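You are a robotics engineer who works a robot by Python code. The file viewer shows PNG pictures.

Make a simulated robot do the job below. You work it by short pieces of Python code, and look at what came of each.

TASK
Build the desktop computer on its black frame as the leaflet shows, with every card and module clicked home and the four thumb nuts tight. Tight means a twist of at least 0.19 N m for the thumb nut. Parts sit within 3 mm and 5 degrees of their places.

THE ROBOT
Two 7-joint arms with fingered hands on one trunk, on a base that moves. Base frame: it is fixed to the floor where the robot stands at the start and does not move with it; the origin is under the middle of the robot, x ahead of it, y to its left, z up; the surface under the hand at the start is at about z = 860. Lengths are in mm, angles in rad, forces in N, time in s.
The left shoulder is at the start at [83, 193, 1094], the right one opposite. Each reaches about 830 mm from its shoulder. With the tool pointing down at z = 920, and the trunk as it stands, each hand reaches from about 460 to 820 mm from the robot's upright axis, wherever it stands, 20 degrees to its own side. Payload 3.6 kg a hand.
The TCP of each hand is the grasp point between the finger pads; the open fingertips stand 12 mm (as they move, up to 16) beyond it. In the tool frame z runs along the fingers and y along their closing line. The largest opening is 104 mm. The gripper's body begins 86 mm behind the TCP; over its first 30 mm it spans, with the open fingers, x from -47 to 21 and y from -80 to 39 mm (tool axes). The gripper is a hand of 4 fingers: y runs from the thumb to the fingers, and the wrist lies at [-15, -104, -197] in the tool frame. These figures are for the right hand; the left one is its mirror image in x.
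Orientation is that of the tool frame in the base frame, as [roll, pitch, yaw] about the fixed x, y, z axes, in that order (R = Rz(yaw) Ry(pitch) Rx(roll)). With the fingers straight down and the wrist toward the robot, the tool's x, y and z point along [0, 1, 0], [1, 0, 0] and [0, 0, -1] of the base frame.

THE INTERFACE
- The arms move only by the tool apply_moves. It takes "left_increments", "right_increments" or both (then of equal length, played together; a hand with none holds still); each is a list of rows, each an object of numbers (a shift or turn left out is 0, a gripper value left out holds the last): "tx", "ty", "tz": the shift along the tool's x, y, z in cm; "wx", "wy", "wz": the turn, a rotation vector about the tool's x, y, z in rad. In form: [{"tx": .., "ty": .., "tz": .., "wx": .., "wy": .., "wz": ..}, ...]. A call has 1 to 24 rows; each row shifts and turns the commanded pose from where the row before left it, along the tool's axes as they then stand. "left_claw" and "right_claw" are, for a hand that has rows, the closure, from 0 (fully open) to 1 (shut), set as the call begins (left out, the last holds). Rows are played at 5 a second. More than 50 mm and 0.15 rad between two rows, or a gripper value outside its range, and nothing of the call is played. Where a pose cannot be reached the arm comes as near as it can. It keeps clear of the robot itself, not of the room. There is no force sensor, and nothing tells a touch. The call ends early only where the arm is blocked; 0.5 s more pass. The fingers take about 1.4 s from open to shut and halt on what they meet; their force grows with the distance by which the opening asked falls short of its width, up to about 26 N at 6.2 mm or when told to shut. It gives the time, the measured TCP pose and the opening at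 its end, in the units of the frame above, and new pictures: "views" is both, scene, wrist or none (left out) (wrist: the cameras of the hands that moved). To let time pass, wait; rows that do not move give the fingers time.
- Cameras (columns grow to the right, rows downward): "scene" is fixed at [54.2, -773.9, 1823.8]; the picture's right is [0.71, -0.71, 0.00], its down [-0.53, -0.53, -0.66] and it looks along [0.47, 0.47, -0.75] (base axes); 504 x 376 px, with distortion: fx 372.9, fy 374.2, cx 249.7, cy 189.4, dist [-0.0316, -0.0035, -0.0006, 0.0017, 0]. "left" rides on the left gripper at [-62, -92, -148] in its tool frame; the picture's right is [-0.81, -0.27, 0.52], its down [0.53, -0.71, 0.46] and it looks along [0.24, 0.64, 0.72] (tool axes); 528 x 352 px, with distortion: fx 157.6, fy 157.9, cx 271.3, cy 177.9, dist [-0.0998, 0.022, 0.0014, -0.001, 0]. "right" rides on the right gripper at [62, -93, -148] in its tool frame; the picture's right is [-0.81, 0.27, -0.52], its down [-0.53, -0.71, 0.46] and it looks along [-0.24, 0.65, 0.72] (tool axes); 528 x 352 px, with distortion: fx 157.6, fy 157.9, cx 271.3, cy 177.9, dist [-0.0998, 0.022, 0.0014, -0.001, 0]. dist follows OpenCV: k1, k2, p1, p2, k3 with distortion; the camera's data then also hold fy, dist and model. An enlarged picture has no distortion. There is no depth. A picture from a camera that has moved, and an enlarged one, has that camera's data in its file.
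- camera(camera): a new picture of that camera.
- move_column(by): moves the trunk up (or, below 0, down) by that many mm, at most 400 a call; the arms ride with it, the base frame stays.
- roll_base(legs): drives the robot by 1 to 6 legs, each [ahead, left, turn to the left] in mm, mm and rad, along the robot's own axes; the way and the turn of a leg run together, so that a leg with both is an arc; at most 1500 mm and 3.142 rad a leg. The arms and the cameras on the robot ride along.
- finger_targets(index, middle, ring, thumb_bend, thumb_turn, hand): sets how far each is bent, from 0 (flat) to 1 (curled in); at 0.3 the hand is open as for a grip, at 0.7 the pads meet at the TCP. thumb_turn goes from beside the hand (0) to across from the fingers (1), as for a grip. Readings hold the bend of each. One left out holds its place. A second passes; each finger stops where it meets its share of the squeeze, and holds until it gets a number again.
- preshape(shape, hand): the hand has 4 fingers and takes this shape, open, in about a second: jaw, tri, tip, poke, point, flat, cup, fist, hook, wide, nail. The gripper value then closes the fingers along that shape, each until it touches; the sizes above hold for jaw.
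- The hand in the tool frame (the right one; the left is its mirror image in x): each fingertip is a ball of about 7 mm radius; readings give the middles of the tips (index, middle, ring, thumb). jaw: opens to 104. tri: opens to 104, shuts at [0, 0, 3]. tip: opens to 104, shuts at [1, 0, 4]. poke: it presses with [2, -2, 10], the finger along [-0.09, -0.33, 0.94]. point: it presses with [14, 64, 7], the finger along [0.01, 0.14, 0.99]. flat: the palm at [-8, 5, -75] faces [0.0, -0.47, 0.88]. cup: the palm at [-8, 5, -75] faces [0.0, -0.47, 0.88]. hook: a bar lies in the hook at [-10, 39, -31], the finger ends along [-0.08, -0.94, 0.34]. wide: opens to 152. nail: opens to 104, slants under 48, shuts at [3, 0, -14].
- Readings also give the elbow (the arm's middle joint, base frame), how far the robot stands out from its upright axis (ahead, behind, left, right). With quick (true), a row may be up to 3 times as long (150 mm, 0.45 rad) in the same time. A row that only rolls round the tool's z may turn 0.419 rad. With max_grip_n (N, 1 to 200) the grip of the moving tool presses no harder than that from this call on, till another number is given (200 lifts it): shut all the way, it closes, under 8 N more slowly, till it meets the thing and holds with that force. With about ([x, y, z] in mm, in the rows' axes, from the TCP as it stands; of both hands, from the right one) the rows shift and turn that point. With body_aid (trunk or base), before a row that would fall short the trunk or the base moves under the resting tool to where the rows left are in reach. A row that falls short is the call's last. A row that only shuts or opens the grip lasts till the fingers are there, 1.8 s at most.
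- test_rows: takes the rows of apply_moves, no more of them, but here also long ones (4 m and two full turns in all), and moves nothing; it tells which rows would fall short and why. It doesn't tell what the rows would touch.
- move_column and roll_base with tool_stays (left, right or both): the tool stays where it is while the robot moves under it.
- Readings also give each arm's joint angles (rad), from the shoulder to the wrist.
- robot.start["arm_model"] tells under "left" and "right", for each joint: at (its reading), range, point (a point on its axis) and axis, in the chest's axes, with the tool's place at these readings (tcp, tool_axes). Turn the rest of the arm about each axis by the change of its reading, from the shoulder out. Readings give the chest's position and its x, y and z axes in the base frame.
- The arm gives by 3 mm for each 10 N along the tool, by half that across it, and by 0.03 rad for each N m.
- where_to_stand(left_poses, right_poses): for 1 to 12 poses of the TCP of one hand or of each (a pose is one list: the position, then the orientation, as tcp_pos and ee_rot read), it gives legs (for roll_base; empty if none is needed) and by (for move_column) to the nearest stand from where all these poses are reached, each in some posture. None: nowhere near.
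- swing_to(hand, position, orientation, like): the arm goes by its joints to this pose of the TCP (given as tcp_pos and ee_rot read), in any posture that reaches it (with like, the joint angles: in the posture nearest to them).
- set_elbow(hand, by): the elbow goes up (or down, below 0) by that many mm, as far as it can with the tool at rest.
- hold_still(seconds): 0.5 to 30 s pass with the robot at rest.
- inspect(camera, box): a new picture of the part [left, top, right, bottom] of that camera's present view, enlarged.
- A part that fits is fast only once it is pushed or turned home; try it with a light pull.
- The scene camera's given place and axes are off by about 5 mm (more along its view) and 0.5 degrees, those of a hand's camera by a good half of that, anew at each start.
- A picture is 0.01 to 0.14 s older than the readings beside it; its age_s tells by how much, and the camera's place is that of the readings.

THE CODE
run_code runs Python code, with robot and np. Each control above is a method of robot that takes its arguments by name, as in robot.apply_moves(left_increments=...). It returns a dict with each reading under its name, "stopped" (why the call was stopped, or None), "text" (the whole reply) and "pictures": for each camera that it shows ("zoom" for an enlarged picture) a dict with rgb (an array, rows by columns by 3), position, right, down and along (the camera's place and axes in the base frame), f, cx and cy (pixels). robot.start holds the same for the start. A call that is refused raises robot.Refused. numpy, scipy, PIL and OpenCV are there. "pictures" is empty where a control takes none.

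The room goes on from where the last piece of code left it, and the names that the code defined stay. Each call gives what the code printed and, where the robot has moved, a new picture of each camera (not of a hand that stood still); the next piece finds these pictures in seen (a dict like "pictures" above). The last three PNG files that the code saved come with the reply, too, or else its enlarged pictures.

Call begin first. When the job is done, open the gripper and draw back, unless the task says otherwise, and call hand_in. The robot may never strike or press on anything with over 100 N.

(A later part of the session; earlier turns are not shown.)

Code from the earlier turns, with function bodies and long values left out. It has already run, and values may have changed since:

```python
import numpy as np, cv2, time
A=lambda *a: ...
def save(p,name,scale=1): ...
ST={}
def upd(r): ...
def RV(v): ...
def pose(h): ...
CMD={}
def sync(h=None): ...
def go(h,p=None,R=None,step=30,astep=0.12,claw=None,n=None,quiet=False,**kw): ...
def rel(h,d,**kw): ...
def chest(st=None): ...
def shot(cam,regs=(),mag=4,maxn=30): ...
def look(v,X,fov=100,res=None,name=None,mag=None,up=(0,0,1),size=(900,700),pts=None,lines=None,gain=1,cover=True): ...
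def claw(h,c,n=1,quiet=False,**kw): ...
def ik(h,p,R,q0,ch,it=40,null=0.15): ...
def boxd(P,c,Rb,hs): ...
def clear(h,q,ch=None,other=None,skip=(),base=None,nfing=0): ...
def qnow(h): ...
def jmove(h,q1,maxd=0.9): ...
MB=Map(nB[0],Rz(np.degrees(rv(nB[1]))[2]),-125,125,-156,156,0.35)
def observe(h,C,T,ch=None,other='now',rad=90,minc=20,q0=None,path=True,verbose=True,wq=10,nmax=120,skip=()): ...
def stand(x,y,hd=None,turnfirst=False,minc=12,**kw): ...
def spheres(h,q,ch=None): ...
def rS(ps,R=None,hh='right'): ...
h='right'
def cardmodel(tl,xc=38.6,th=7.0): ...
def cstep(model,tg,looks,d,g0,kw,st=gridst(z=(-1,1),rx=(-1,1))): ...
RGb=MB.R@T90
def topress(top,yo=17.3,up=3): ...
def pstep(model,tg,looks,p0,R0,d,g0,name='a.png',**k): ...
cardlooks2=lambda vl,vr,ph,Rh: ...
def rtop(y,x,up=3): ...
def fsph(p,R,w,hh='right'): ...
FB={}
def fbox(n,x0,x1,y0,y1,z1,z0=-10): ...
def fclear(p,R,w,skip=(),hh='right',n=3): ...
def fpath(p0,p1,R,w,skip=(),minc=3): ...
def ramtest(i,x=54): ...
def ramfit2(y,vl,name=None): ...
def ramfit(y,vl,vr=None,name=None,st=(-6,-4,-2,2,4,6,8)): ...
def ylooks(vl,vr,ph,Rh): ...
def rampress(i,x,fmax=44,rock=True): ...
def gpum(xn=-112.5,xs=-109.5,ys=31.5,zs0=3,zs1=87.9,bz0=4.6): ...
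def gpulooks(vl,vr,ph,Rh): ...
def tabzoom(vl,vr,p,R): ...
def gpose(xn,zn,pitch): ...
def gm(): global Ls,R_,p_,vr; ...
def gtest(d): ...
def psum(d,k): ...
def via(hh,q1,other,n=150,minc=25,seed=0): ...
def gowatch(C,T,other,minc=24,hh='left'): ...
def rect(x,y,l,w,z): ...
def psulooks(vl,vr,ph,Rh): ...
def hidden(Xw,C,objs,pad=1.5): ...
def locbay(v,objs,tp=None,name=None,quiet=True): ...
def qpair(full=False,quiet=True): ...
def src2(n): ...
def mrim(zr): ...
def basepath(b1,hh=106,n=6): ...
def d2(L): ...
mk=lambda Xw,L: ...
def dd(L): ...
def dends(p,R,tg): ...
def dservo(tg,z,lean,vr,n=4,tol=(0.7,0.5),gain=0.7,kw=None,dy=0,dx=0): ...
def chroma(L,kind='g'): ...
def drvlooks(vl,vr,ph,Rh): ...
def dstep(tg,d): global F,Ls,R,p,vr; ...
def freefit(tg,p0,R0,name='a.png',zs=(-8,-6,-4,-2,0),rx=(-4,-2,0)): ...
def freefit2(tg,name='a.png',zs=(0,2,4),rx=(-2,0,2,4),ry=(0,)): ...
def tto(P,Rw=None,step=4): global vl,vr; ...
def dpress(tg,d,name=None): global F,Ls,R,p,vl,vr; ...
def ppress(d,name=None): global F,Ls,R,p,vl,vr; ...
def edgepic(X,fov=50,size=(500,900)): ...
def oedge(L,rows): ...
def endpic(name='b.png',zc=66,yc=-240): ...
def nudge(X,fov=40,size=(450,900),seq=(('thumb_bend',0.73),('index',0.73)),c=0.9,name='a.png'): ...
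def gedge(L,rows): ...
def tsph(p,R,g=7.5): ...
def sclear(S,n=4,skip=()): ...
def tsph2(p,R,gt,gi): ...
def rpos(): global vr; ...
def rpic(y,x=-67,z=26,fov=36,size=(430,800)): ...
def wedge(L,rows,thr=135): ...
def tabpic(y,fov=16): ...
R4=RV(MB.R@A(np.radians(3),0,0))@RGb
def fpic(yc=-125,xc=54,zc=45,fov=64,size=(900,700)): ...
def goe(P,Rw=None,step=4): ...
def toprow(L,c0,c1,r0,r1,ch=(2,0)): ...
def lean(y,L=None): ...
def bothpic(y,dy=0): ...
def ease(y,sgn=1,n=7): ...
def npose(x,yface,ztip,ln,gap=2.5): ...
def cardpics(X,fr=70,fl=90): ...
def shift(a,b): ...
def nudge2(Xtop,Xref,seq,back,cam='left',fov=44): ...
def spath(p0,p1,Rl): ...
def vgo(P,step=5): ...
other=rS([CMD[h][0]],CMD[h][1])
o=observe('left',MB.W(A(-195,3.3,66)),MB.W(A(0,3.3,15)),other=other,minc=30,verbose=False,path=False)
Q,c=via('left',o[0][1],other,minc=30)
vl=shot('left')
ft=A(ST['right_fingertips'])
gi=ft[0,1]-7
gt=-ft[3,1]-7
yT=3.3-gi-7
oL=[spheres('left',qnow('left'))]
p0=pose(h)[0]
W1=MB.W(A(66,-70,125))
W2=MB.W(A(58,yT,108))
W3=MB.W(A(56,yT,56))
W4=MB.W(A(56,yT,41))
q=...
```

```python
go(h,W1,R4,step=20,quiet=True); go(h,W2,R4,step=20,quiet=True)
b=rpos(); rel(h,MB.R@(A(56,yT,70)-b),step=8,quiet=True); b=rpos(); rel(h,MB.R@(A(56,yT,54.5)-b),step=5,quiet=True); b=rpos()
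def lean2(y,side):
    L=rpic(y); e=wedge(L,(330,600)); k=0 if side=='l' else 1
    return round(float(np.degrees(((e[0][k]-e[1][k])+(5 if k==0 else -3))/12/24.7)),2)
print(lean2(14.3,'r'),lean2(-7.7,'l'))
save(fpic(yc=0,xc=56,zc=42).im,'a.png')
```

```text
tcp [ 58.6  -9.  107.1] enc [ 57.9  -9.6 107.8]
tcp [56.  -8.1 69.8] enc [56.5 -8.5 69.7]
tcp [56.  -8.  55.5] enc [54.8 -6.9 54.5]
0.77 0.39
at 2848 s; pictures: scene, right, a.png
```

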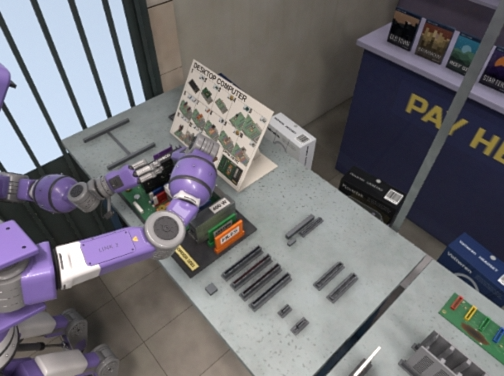

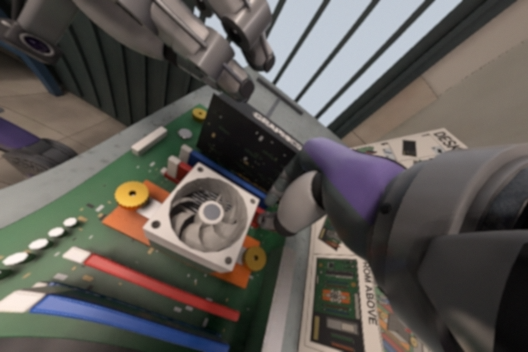

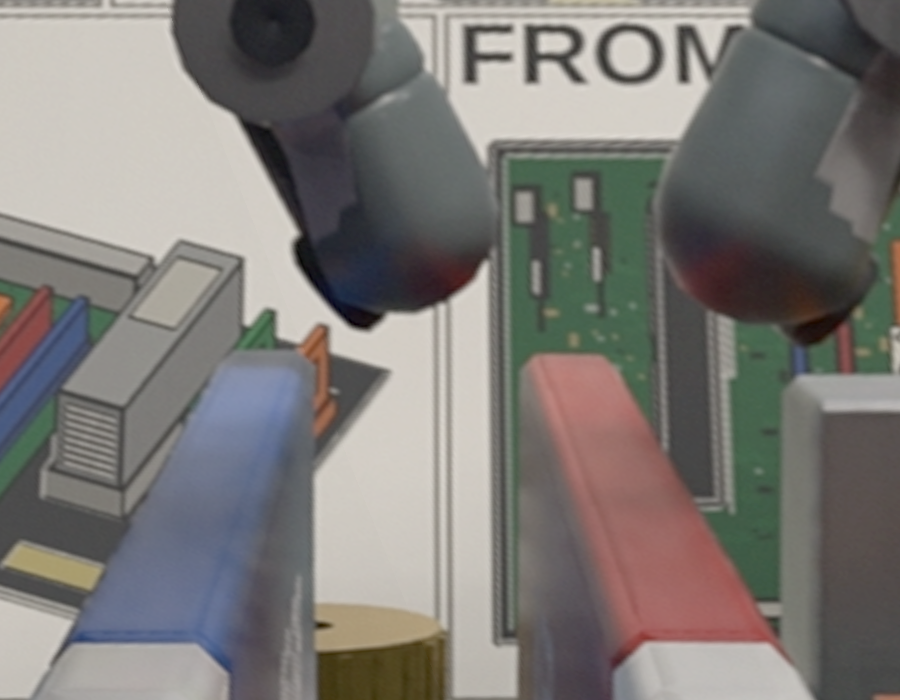

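```python
rel(h,MB.R@A(0,-1.9,-3),n=1,quiet=True); rel(h,MB.R@A(0,0,-4),n=2,quiet=True); Ia=fpic(yc=0,xc=56,zc=40); print('enc',(MB.R.T@(pose(h)[0]-MB.p)).round(1),lean2(14.3,'r'),lean2(-7.7,'l'))
rel(h,MB.R@A(0,-0.2,-3),n=1,quiet=True); print('enc',(MB.R.T@(pose(h)[0]-MB.p)).round(1),lean2(14.3,'r'),lean2(-7.7,'l'))
rel(h,MB.R@A(0,-0.2,-3),n=1,quiet=True); Ib=fpic(yc=0,xc=56,zc=40); print('enc',(MB.R.T@(pose(h)[0]-MB.p)).round(1),lean2(14.3,'r'),lean2(-7.7,'l'))
save(np.hstack([Ia.im,Ib.im]),'a.png')
```

```text
enc [56.2 -9.6 48.5] 0.77 0.39
enc [ 55.5 -12.   45.9] 0.58 0.39
enc [ 56.5 -11.2  43.5] 0.58 0.97
at 2851 s; pictures: scene, right, a.png
```

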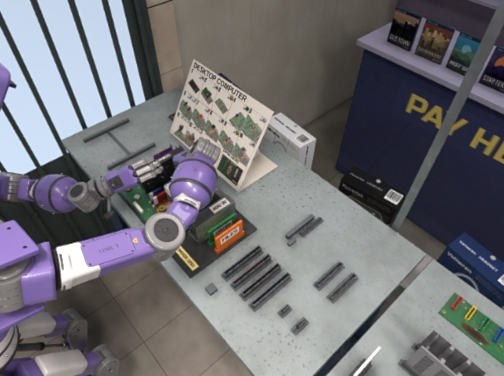

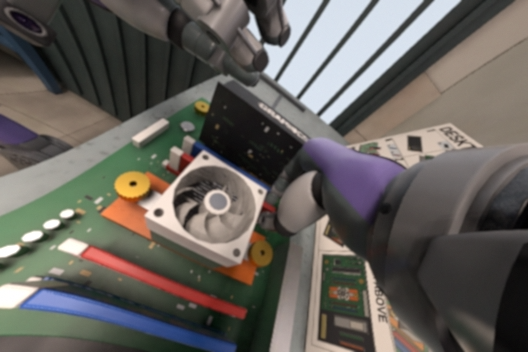

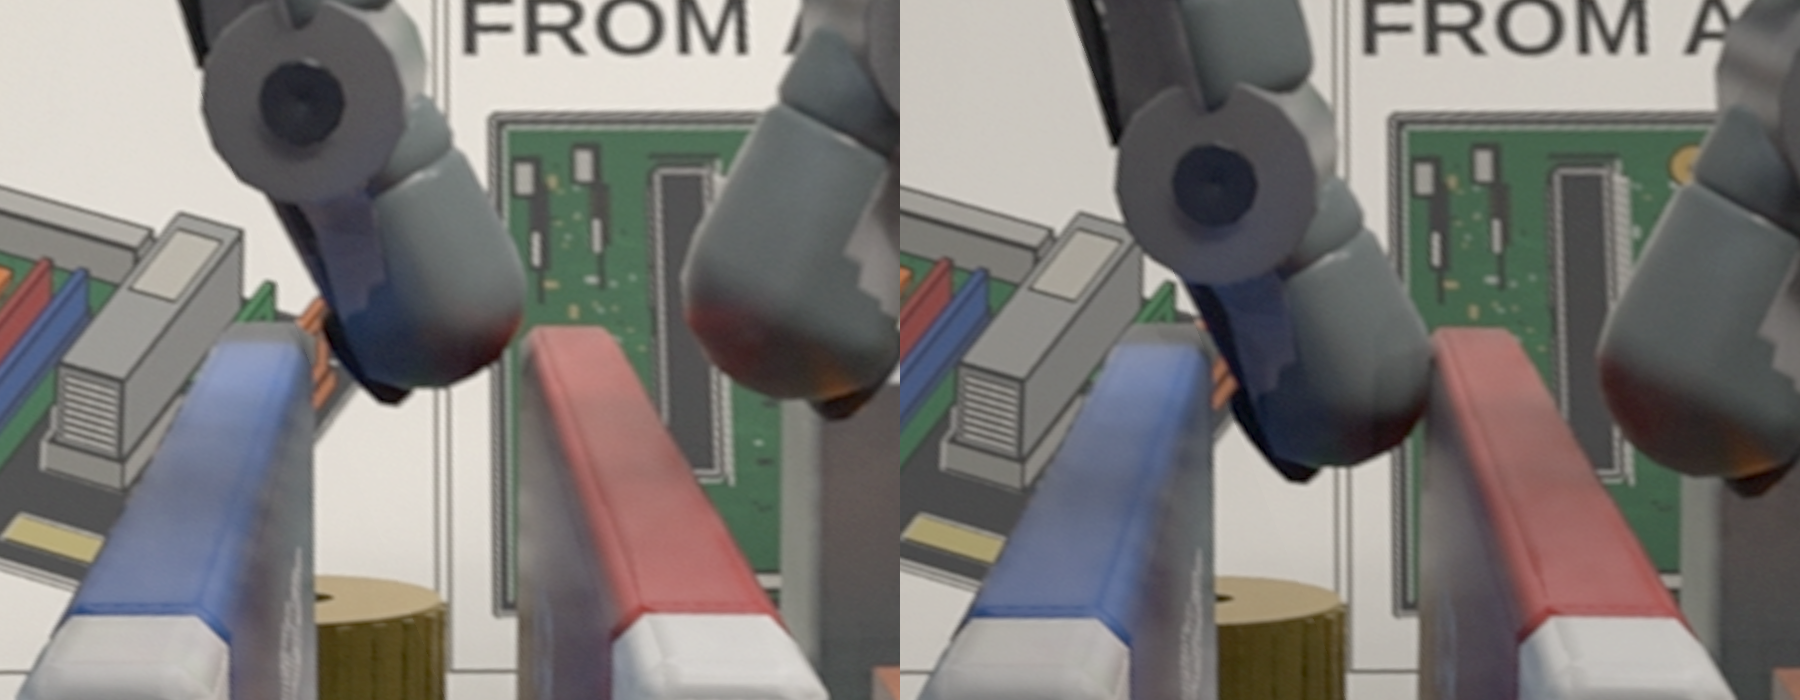

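```python
rel(h,MB.R@A(0,0,-1.3),n=1,quiet=True)
upd(robot.finger_targets(thumb_bend=0.685,hand='right')); print(lean2(14.3,'r'),lean2(-7.7,'l'))
upd(robot.finger_targets(thumb_bend=0.76,index=0.76,hand='right')); upd(robot.hold_still(seconds=1.5)); print(ST['right_fingertips'],lean2(14.3,'r'),lean2(-7.7,'l'))
ims=[bothpic(-3).im]
for i in range(3):
    rel(h,MB.R@A(0,0,1.1),n=1,quiet=True); ims.append(bothpic(-3).im)
    print('enc',(MB.R.T@(pose(h)[0]-MB.p)).round(1),A(ST['right_fingertips'])[[0,3]].tolist())
save(np.hstack(ims),'a.png'); print(lean2(14.3,'r'),lean2(-7.7,'l'))
```

```text
0.58 0.77
[[1.2, 15.2, 4.8], [-9.5, -4.7, -47.7], [-25.1, -7.1, -54.8], [1.9, -4.3, 1.4]] -2.71 -3.29
enc [ 56.5 -11.6  41.7] [[1.2, 15.2, 4.8], [1.9, -4.3, 1.4]]
enc [ 56.  -12.6  43.2] [[1.2, 15.2, 4.8], [1.9, -4.3, 1.4]]
enc [ 57.2 -11.1  44.9] [[1.2, 15.2, 4.8], [1.9, -4.3, 1.4]]
-2.71 -3.67
at 2856 s; pictures: scene, right, a.png
```

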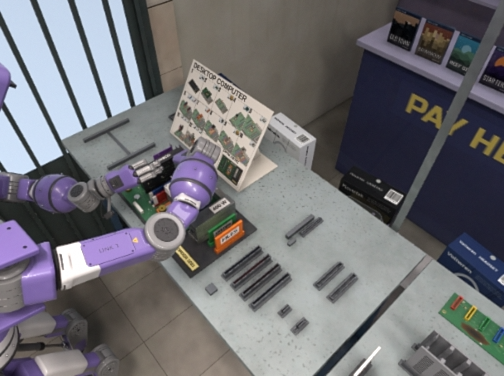

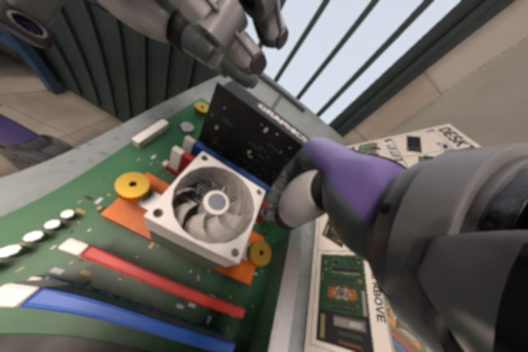

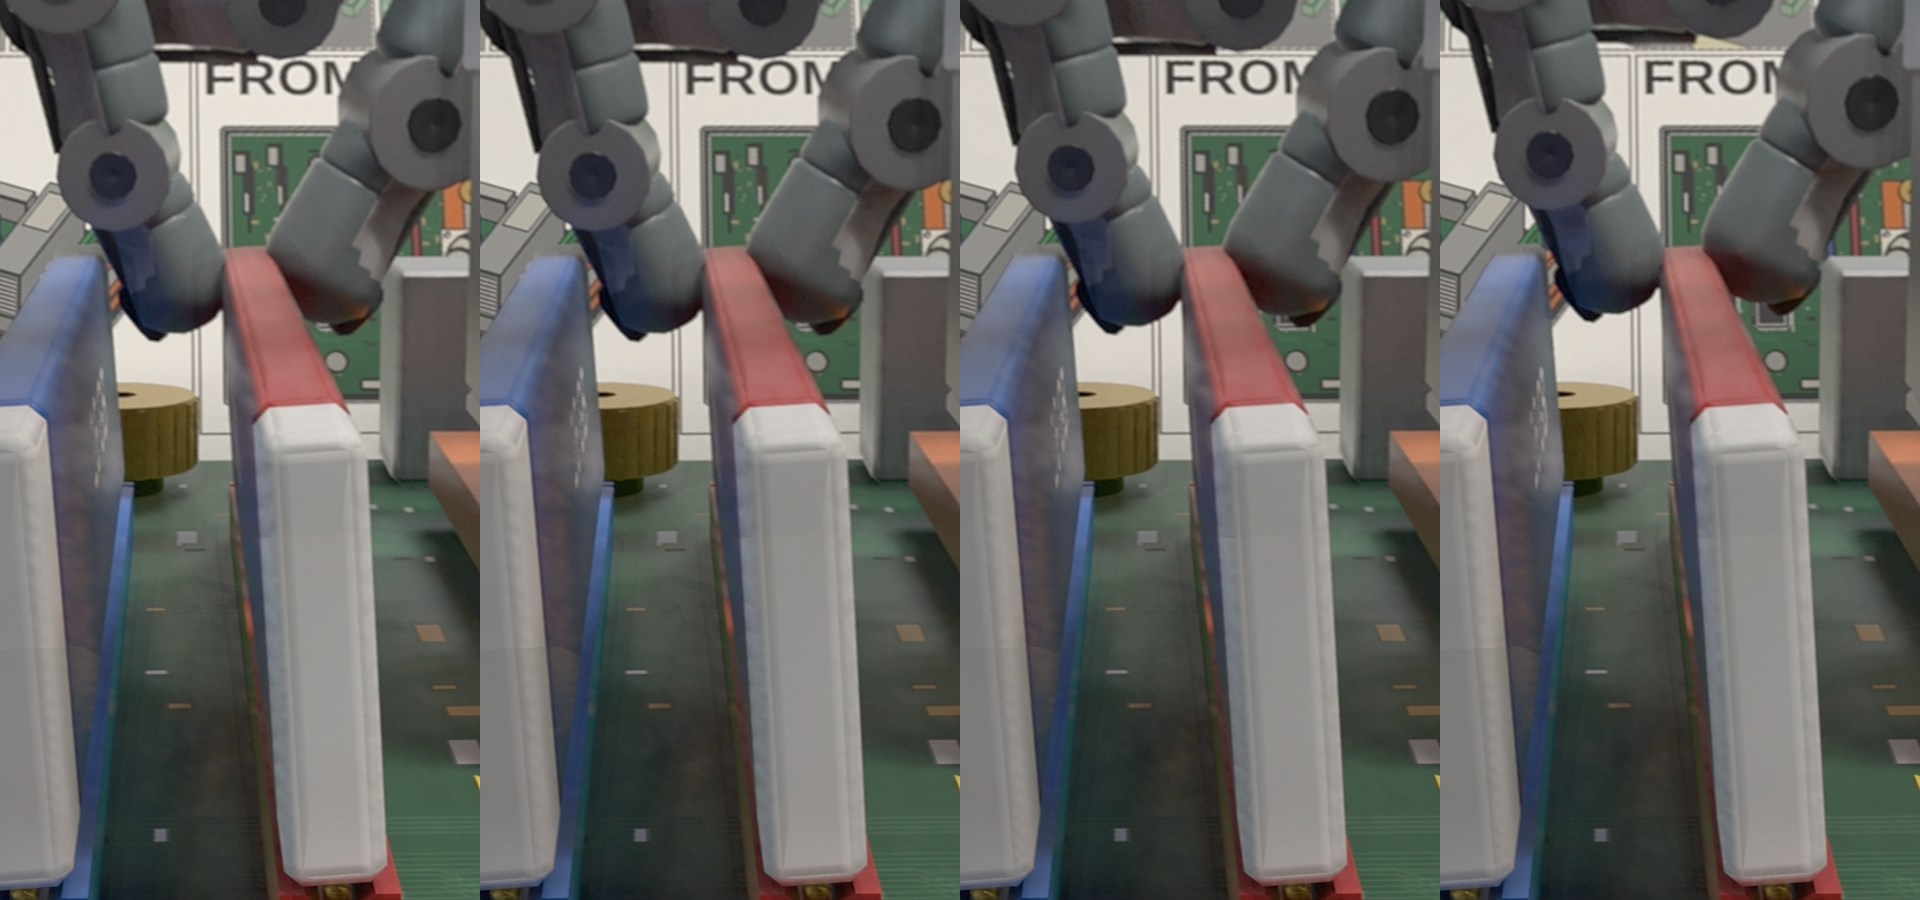

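```python
rel(h,MB.R@A(0,-1.2,0),n=1,quiet=True)
for i in range(5):
    r=lean2(-7.7,'l'); print(r,(MB.R.T@(pose(h)[0]-MB.p)).round(1))
    if r>-0.7: break
    rel(h,MB.R@A(0,-0.5,0),n=1,quiet=True)
rel(h,MB.R@A(0,0.3,2.5),n=1,quiet=True); print(lean2(14.3,'r'),lean2(-7.7,'l'))
rel(h,MB.R@A(0,0.2,3),n=1,quiet=True); print(lean2(14.3,'r'),lean2(-7.7,'l'))
rel(h,MB.R@A(0,0,10),n=2,quiet=True); print(lean2(14.3,'r'),lean2(-7.7,'l'),(MB.R.T@(pose(h)[0]-MB.p)).round(1))
claw(h,0.93,n=3,max_grip_n=4,quiet=True); upd(robot.finger_targets(thumb_bend=0.5,hand='right')); upd(robot.hold_still(seconds=1.0)); print(ST['right_fingertips'])
ft=A(ST['right_fingertips']); gi=ft[0,1]-7; gt=-ft[3,1]-7
R8=RV(MB.R@A(np.radians(7),0,0))@RGb
for ztip in (52,42):
    tip=MB.W(A(57,17.8+7.3+0.5,ztip)); P=tip-R8@A(0,gi+7,3.8); print((MB.R.T@(P-MB.p)).round(1),sclear(tsph2(P,R8,gt,gi),5))
    q,m,_=ik('right',P,R8,qnow('right'),chest()); print(clear('right',q,chest(),oL,skip=('low','ramL','cool2','gpu')))
```

```text
-3.67 [ 54.8 -12.2  43.8]
-2.71 [ 56.6 -12.1  44.1]
-2.71 [ 56.7 -12.1  44. ]
-2.51 [ 57.1 -12.5  43.9]
-1.55 [ 55.8 -13.5  44.8]
-2.51 -1.35
-2.51 -1.35
-2.71 -1.35 [ 56.8 -14.3  59.6]
[[0.6, 11.2, 4.0], [-9.5, -4.7, -47.7], [-25.1, -7.1, -54.8], [-3.2, -33.6, 2.8]]
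[57.  14.  54.4] [(-3.9, 'gpu'), (2.2, 'ram1'), (6.0, 'ram0'), (10.2, 'gbr'), (14.7, 'fan')]
(np.float64(37.44373168216594), 'io')
[57.  14.  44.4] [(-3.9, 'gpu'), (0.2, 'ram1'), (0.4, 'ram0'), (9.5, 'fan'), (10.2, 'gbr')]
(np.float64(33.496735397589994), 'io')
at 2864 s; pictures: scene, right, 19649_zoom.png, 19650_zoom.png, 19651_zoom.png
```

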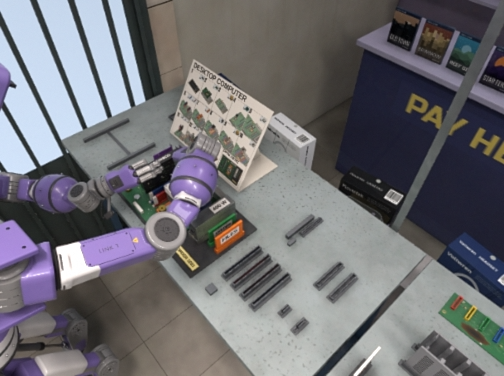

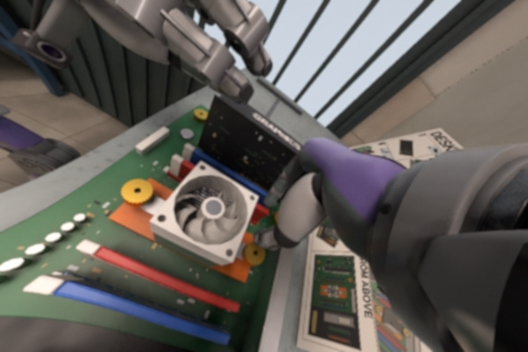

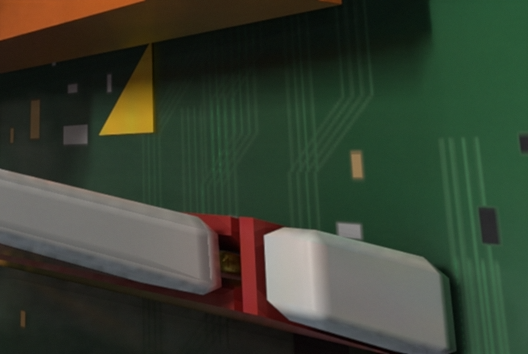

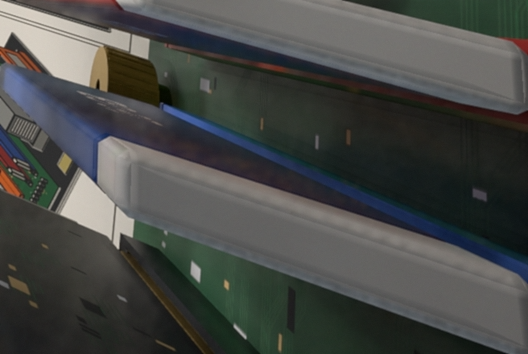

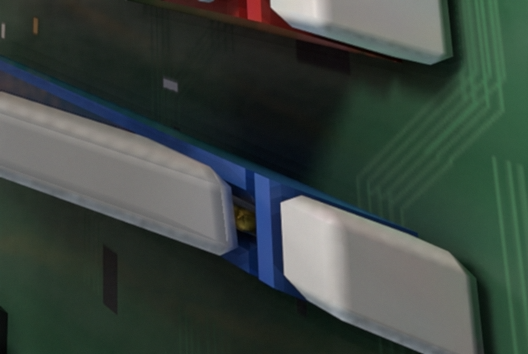

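```python
tip=MB.W(A(57,17.0,41+7.3)); P=tip-R8@A(0,gi+7,3.8); print((MB.R.T@(P-MB.p)).round(1),sclear(tsph2(P,R8,gt,gi),5))
hi=P+A(0,0,11); p0=pose(h)[0]; print(spath(p0+A(0,0,5),hi,R8),spath(hi,P+A(0,0,2),R8))
rel(h,(0,0,5),n=1,quiet=True); go(h,CMD[h][0]+(hi-pose(h)[0]),R8,step=6,astep=0.03,quiet=True)
b=rpos(); rel(h,P+A(0,0,3.5)-MB.W(b),step=4,quiet=True); b=rpos()
save(fpic(yc=10,xc=56,zc=55,fov=100,size=(1000,900)).im,'a.png')
```

```text
[57.   5.4 50.7] [(-0.2, 'ram0'), (4.7, 'gpu'), (9.0, 'ram1'), (12.5, 'fan'), (13.1, 'n1')]
[(5.3, 'gpu')] [(1.8, 'ram0')]
tcp [57.3  6.8 60.9] enc [57.4  6.8 62.5]
tcp [57.1  5.3 55.7] enc [57.8  5.5 55.6]
at 2866 s; pictures: scene, right, a.png
```

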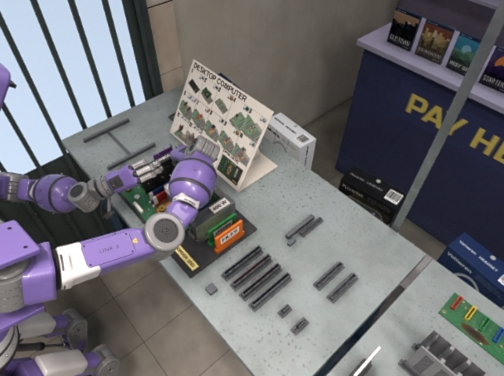

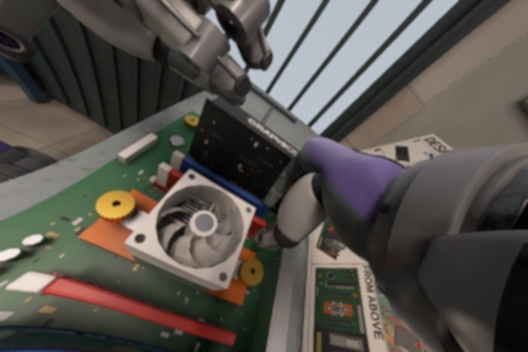

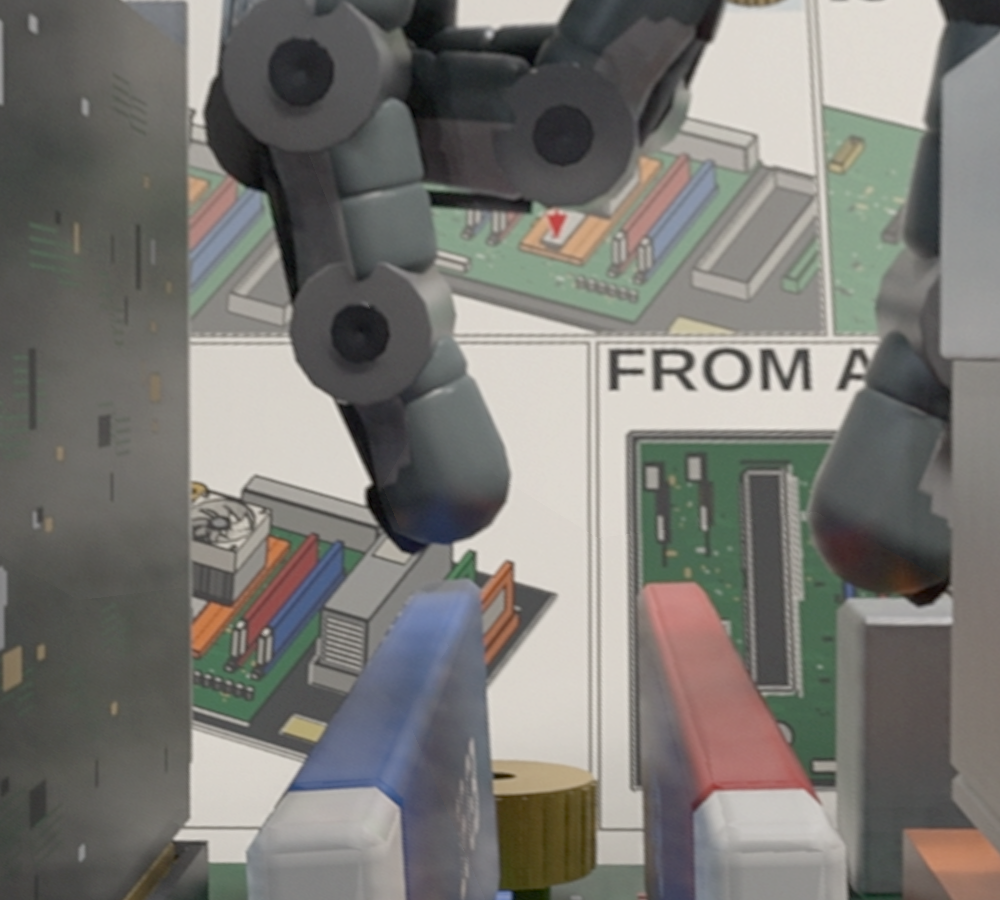

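```python
print(h, pose('right'))
print(rpos())
print(lean2(14.3,'r'), lean2(-7.7,'l'))
import inspect as _i
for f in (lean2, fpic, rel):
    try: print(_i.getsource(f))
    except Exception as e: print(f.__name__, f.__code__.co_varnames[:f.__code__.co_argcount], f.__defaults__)
```

```text
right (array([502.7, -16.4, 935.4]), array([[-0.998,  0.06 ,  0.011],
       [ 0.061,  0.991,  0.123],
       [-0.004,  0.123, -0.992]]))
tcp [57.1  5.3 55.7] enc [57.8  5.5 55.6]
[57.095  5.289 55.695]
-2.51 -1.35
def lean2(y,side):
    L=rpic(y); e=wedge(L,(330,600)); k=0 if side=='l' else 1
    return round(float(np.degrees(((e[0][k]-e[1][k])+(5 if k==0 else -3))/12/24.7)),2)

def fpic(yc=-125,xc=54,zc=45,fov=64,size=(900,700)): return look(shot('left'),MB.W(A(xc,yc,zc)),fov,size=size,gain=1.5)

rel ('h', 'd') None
at 2866 s; pictures: 19687_zoom.png, 19688_zoom.png, 19689_zoom.png
```

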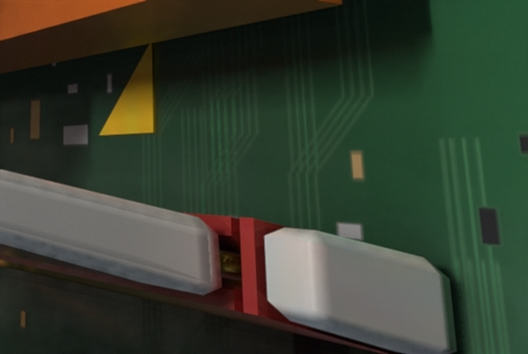

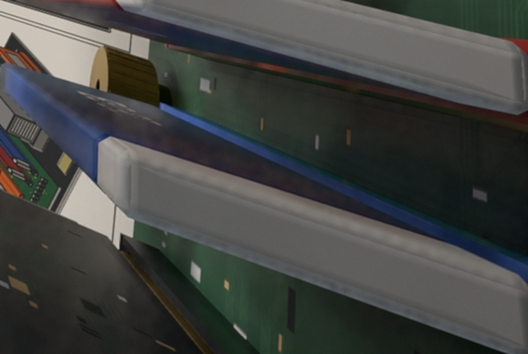

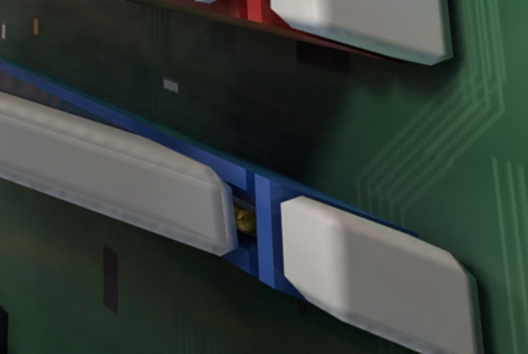

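```python
for i in range(4):
    rel(h,MB.R@A(0,0,-1.2),n=1,quiet=True)
    print(rpos(), lean2(14.3,'r'))
save(fpic(10,54,45,25),'a.png')
```

```text
tcp [57.1  5.1 53.5] enc [56.4  5.1 52.5]
[57.089  5.055 53.481] -2.71
tcp [57.2  5.  52.4] enc [56.3  5.6 52.6]
[57.156  5.043 52.381] -2.51
tcp [57.1  5.1 52.3] enc [56.3  5.7 52.5]
[57.15   5.118 52.283] -2.71
tcp [57.2  5.3 52.1] enc [56.3  5.9 52.4]
[57.16   5.321 52.101] -2.51
Traceback (most recent call last):
  File "code526", line 4, in <module>
    save(fpic(10,54,45,25),'a.png')
    ~~~~^^^^^^^^^^^^^^^^^^^^^^^^^^^
TypeError: '>=' not supported between instances of 'Look' and 'int'
at 2868 s; pictures: scene, right, 19732_zoom.png, 19733_zoom.png, 19735_zoom.png
```

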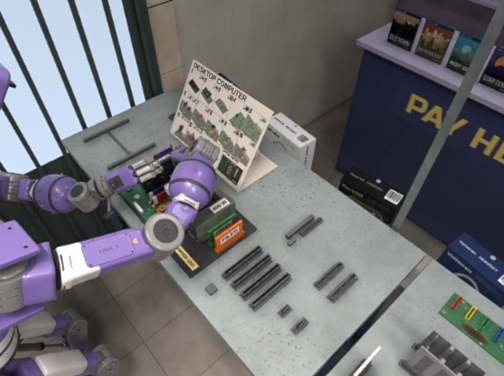

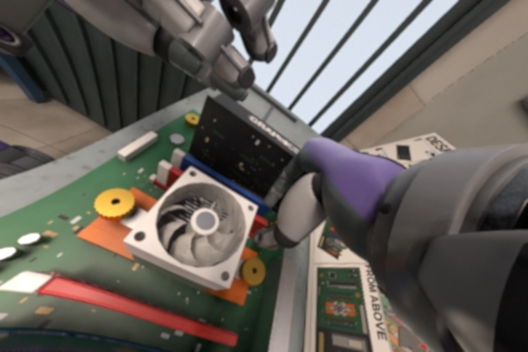

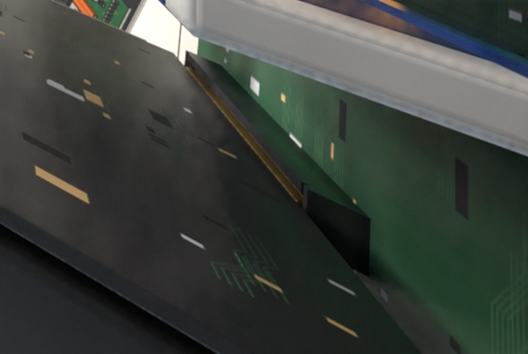

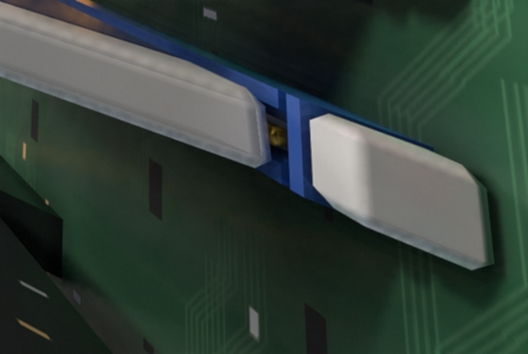

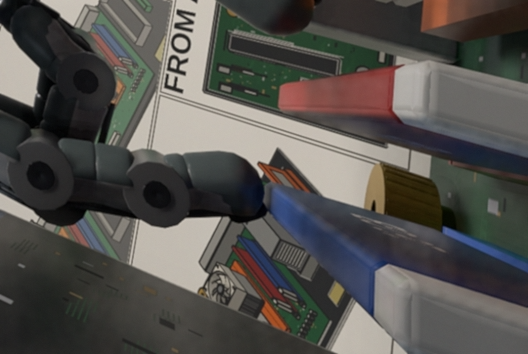

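```python
print(MB.R.T@(CMD[h][0]-MB.W(A(0,0,0))))
for i in range(6):
    rel(h,MB.R@A(0,-0.5,0),n=1,quiet=True)
    l=lean2(14.3,'r'); print(rpos(), l)
    if l>-0.3: break
L=fpic(10,54,45,25); print([a for a in dir(L) if not a.startswith('_')])
```

```text
[55.982  4.202 49.643]
tcp [57.1  5.5 52.1] enc [56.3  6.  52.4]
[57.135  5.491 52.066] -2.51
tcp [57.1  4.8 52.1] enc [56.3  5.3 52.4]
[57.072  4.793 52.122] -2.51
tcp [57.1  4.8 52.1] enc [56.3  5.3 52.4]
[57.074  4.801 52.088] -2.32
tcp [57.   4.  52.2] enc [57.1  2.2 51.7]
[57.02   3.984 52.248] -2.32
tcp [57.   3.9 52.2] enc [57.2  2.1 51.7]
[57.003  3.903 52.237] -2.32
tcp [57.   2.4 52.5] enc [57.   2.4 51.6]
[56.974  2.351 52.471] -0.39
['Rl', 'draw', 'f', 'im', 'n', 'o', 'onz', 'px', 'res', 'save', 'size', 'v']
at 2870 s; pictures: scene, right, 19801_zoom.png, 19802_zoom.png, 19804_zoom.png
```

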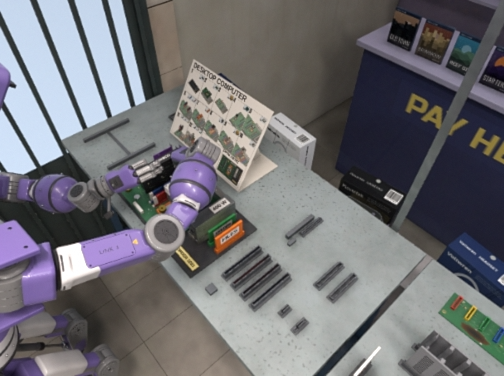

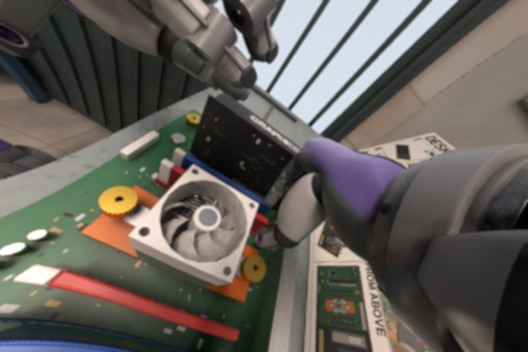

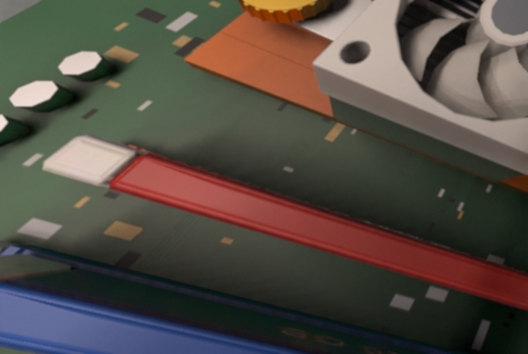

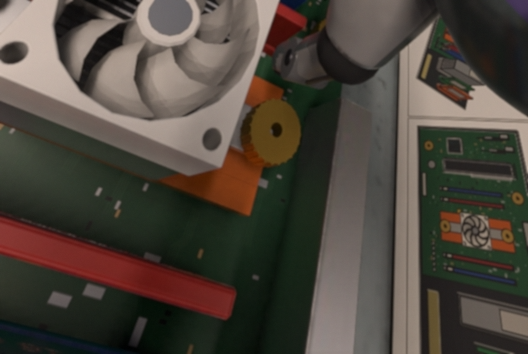

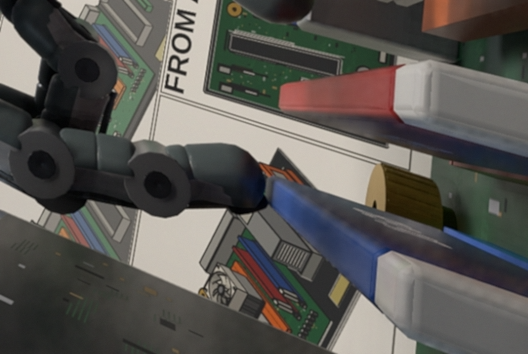

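```python
rel(h,MB.R@A(0,-0.4,0),n=1,quiet=True)
print(rpos(), lean2(14.3,'r'))
for dz in (1.5,1.5,2,3):
    rel(h,MB.R@A(0,0.15,dz),n=1,quiet=True)
    print(rpos(), lean2(14.3,'r'))
print(lean2(-7.7,'l'))
L=fpic(5,54,45,30); L.save('a.png')
```

```text
tcp [57.   2.3 52.5] enc [57.   2.4 51.6]
[56.97   2.327 52.495] -0.39
tcp [56.2  1.6 52.5] enc [56.4  0.2 52.2]
[56.153  1.65  52.535] -0.39
tcp [57.1  1.5 53.5] enc [56.3  1.  53.7]
[57.117  1.499 53.543] -0.19
tcp [56.6  2.  55.7] enc [56.   1.8 56.1]
[56.648  2.028 55.658] -0.39
tcp [56.1  2.6 58.3] enc [55.8  2.2 57.5]
[56.111  2.601 58.33 ] -0.39
-1.35
at 2873 s; pictures: scene, right, a.png
```

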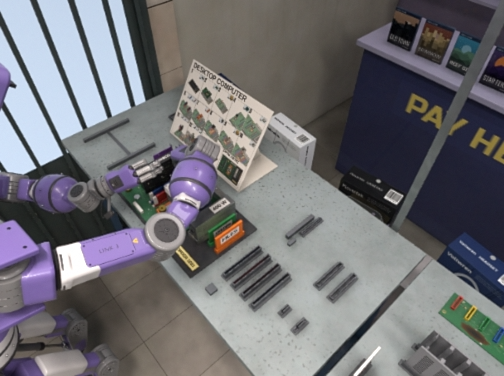

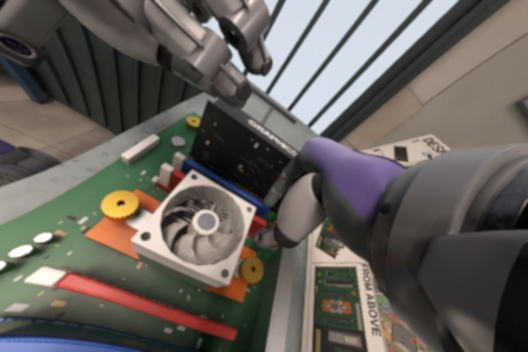

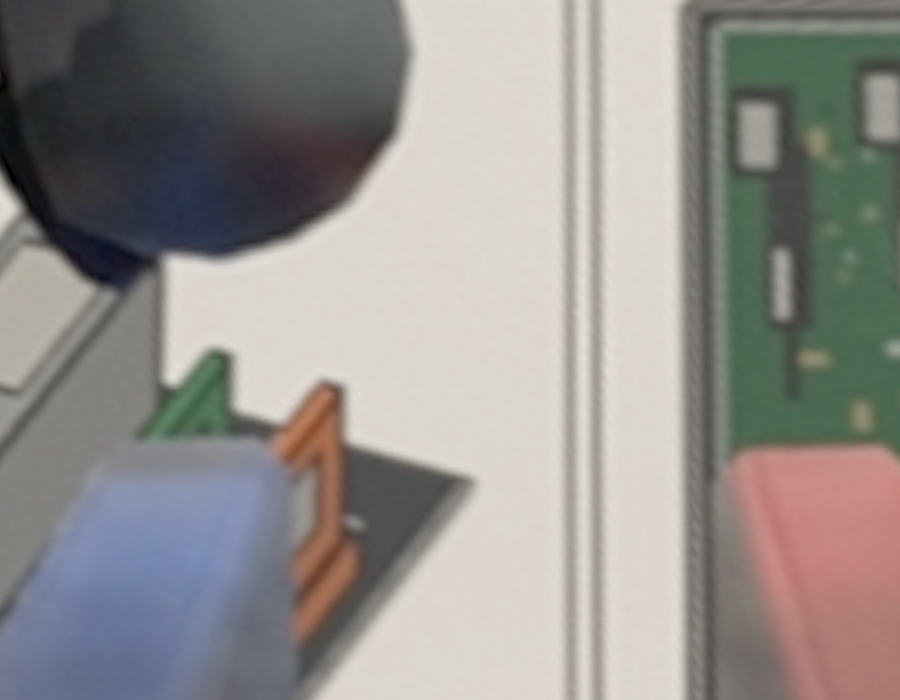

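```python
import inspect as _i
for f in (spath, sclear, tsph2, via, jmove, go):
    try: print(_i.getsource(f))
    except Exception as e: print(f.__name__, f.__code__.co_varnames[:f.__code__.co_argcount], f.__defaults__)
p0=MB.R.T@(CMD[h][0]-MB.W(A(0,0,0))); print(p0)
```

```text
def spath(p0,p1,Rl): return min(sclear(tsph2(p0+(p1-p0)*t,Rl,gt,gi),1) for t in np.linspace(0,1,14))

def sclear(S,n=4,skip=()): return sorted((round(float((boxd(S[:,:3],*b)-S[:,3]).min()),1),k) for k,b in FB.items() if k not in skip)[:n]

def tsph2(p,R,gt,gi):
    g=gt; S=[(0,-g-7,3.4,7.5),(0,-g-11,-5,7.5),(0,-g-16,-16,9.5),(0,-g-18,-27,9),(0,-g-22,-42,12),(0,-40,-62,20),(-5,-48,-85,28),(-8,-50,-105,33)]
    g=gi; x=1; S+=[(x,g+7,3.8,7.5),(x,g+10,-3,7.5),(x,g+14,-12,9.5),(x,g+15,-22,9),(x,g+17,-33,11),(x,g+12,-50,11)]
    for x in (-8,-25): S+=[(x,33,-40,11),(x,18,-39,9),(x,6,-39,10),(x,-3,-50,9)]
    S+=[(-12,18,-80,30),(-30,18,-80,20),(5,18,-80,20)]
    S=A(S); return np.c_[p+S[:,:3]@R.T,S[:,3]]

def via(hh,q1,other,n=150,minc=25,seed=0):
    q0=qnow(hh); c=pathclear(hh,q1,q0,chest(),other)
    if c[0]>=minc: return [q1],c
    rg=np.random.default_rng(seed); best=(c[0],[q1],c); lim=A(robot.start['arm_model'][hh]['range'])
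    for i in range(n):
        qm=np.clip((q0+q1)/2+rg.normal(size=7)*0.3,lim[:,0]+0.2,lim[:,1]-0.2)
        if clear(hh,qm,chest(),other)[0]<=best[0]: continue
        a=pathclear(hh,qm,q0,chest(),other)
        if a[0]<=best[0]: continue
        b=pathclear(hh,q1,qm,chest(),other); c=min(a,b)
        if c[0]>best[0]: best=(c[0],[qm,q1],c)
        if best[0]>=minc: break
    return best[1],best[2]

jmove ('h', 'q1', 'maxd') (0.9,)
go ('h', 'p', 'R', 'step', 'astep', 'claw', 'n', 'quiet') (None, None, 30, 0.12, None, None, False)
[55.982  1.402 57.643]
at 2873 s; pictures: none, as the robot has not moved
```

```python
Rl=MB.R.T@CMD[h][1]
for z in (58,70,85,100,115,130):
    print(z, sclear(tsph2(A(56,2.5,z),Rl,26,4),3))
print(pose('left'), MB.R.T@(pose('left')[0]-MB.W(A(0,0,0))))
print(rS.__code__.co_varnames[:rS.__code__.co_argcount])
im=shot('left'); L=look(im,MB.W(A(54,0,110)),100,size=(900,700),gain=1.3); L.save('a.png')
```

```text
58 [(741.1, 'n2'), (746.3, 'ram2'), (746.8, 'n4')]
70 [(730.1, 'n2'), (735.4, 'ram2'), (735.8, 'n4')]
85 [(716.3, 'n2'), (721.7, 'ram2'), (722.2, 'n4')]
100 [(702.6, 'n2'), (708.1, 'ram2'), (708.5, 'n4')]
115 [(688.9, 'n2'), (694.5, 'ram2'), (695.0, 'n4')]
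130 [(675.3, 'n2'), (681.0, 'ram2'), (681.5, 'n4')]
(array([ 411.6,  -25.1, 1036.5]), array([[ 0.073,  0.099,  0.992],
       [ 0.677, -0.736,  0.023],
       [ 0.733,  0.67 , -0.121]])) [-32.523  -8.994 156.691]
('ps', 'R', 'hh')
at 2873 s; pictures: a.png
```

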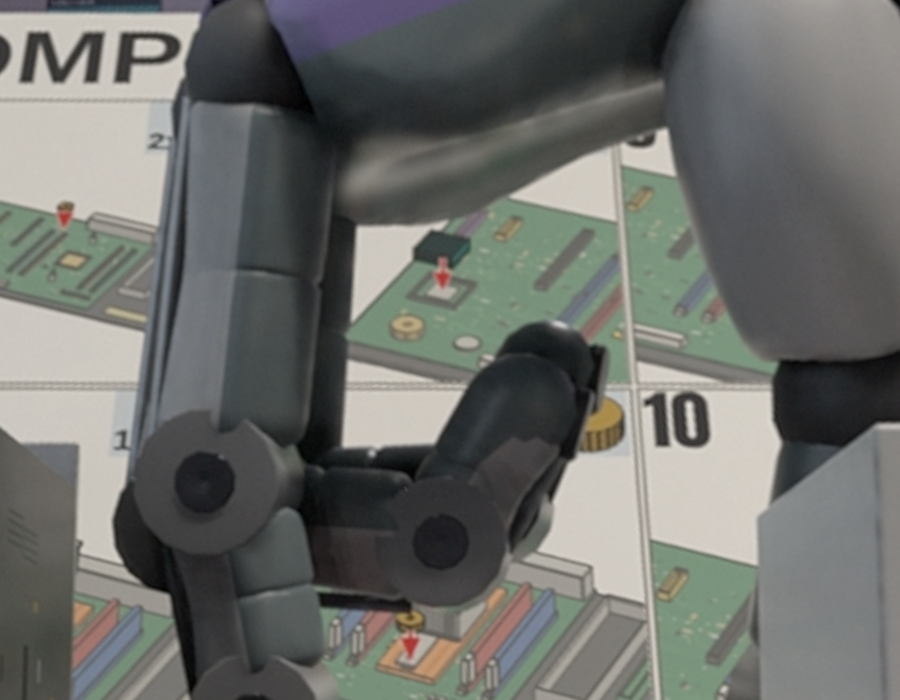

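```python
for k,b in FB.items(): print(k,b)
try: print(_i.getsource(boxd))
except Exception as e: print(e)
print(gt,gi)
```

```text
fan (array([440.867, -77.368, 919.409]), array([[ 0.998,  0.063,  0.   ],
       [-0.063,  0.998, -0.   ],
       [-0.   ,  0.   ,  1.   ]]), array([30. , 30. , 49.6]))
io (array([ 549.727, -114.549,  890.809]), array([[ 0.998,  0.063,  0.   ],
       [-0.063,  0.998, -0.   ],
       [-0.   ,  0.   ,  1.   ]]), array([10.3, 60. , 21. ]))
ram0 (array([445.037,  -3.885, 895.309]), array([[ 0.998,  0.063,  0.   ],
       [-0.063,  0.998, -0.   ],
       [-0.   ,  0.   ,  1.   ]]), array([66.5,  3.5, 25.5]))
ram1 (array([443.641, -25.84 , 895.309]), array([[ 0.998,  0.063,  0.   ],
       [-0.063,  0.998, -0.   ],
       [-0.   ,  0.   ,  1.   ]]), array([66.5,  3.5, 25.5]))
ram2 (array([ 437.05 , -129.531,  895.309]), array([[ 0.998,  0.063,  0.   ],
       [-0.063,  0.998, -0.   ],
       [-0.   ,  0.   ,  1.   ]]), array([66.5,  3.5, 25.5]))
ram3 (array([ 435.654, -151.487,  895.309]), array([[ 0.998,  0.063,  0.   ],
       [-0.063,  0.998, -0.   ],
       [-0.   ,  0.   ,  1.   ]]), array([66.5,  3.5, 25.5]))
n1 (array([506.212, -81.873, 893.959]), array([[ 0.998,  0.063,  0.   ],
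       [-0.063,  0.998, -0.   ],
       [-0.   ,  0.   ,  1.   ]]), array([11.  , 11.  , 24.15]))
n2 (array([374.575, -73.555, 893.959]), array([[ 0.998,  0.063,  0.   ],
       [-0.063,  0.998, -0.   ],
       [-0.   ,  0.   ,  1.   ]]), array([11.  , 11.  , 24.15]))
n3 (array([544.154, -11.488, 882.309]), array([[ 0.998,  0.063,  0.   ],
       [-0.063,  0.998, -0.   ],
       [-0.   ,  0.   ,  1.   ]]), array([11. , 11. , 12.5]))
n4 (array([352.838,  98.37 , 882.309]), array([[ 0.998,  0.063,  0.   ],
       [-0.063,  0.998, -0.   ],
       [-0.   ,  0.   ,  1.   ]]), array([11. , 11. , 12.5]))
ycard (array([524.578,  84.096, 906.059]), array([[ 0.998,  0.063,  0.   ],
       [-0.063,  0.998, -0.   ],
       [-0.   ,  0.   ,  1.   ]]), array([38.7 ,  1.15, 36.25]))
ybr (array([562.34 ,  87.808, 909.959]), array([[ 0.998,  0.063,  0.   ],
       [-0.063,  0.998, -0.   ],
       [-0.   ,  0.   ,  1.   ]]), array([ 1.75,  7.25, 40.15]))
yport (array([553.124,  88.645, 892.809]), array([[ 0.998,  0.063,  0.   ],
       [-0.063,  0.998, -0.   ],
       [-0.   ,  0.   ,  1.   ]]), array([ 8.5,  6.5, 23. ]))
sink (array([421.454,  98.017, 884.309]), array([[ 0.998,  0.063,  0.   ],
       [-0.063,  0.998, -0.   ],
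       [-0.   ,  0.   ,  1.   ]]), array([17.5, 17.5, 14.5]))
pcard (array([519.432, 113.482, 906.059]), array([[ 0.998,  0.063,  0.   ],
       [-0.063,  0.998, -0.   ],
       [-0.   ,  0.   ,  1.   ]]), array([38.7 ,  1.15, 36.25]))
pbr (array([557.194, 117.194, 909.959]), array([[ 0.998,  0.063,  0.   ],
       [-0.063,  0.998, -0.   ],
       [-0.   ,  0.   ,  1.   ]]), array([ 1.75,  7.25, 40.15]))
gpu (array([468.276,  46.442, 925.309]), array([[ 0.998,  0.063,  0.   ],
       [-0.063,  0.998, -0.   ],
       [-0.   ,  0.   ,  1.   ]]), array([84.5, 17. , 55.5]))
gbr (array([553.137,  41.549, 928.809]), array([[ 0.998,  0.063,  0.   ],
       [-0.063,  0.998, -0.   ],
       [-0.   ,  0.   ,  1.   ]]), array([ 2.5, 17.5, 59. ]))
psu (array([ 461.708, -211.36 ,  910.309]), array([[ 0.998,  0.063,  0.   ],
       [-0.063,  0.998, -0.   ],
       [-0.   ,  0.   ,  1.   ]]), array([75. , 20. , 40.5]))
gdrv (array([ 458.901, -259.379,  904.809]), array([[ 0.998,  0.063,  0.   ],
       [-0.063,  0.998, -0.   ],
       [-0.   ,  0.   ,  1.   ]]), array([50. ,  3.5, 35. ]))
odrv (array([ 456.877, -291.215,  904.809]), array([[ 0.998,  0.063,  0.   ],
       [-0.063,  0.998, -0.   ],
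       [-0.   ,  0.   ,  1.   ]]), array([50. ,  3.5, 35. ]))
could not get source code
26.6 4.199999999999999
at 2873 s; pictures: none, as the robot has not moved
```

```python
Rw=CMD[h][1]
ok=True
for z in (58,70,85,100,115,130):
    c=sclear(tsph2(MB.W(A(56,2.0,z)),Rw,gt,gi),3); print(z,c); ok&=c[0][0]>1
if ok:
    rel(h,MB.R@A(0,0.5,22),step=8,quiet=True); print(rpos())
    rel(h,MB.R@A(0,0,25),step=10,quiet=True)
    print(MB.R.T@(pose(h)[0]-MB.W(A(0,0,0))))
print(lean2(14.3,'r'), lean2(-7.7,'l'))
L=look(shot('left'),MB.W(A(54,0,110)),100,size=(900,700),gain=1.3); L.save('a.png')
```

```text
58 [(7.1, 'ram0'), (8.1, 'gpu'), (14.0, 'n1')]
70 [(12.0, 'gpu'), (16.5, 'fan'), (18.0, 'gbr')]
85 [(17.3, 'fan'), (20.9, 'gpu'), (24.2, 'gbr')]
100 [(18.7, 'fan'), (23.6, 'gpu'), (34.6, 'gbr')]
115 [(24.3, 'fan'), (29.8, 'gpu'), (47.1, 'gbr')]
130 [(34.8, 'fan'), (36.8, 'gpu'), (54.5, 'gbr')]
tcp [56.3  2.2 81. ] enc [56.   1.5 81.1]
[56.276  2.18  81.015]
[ 55.136   3.893 105.291]
-0.39 -1.35
at 2875 s; pictures: scene, right, a.png
```

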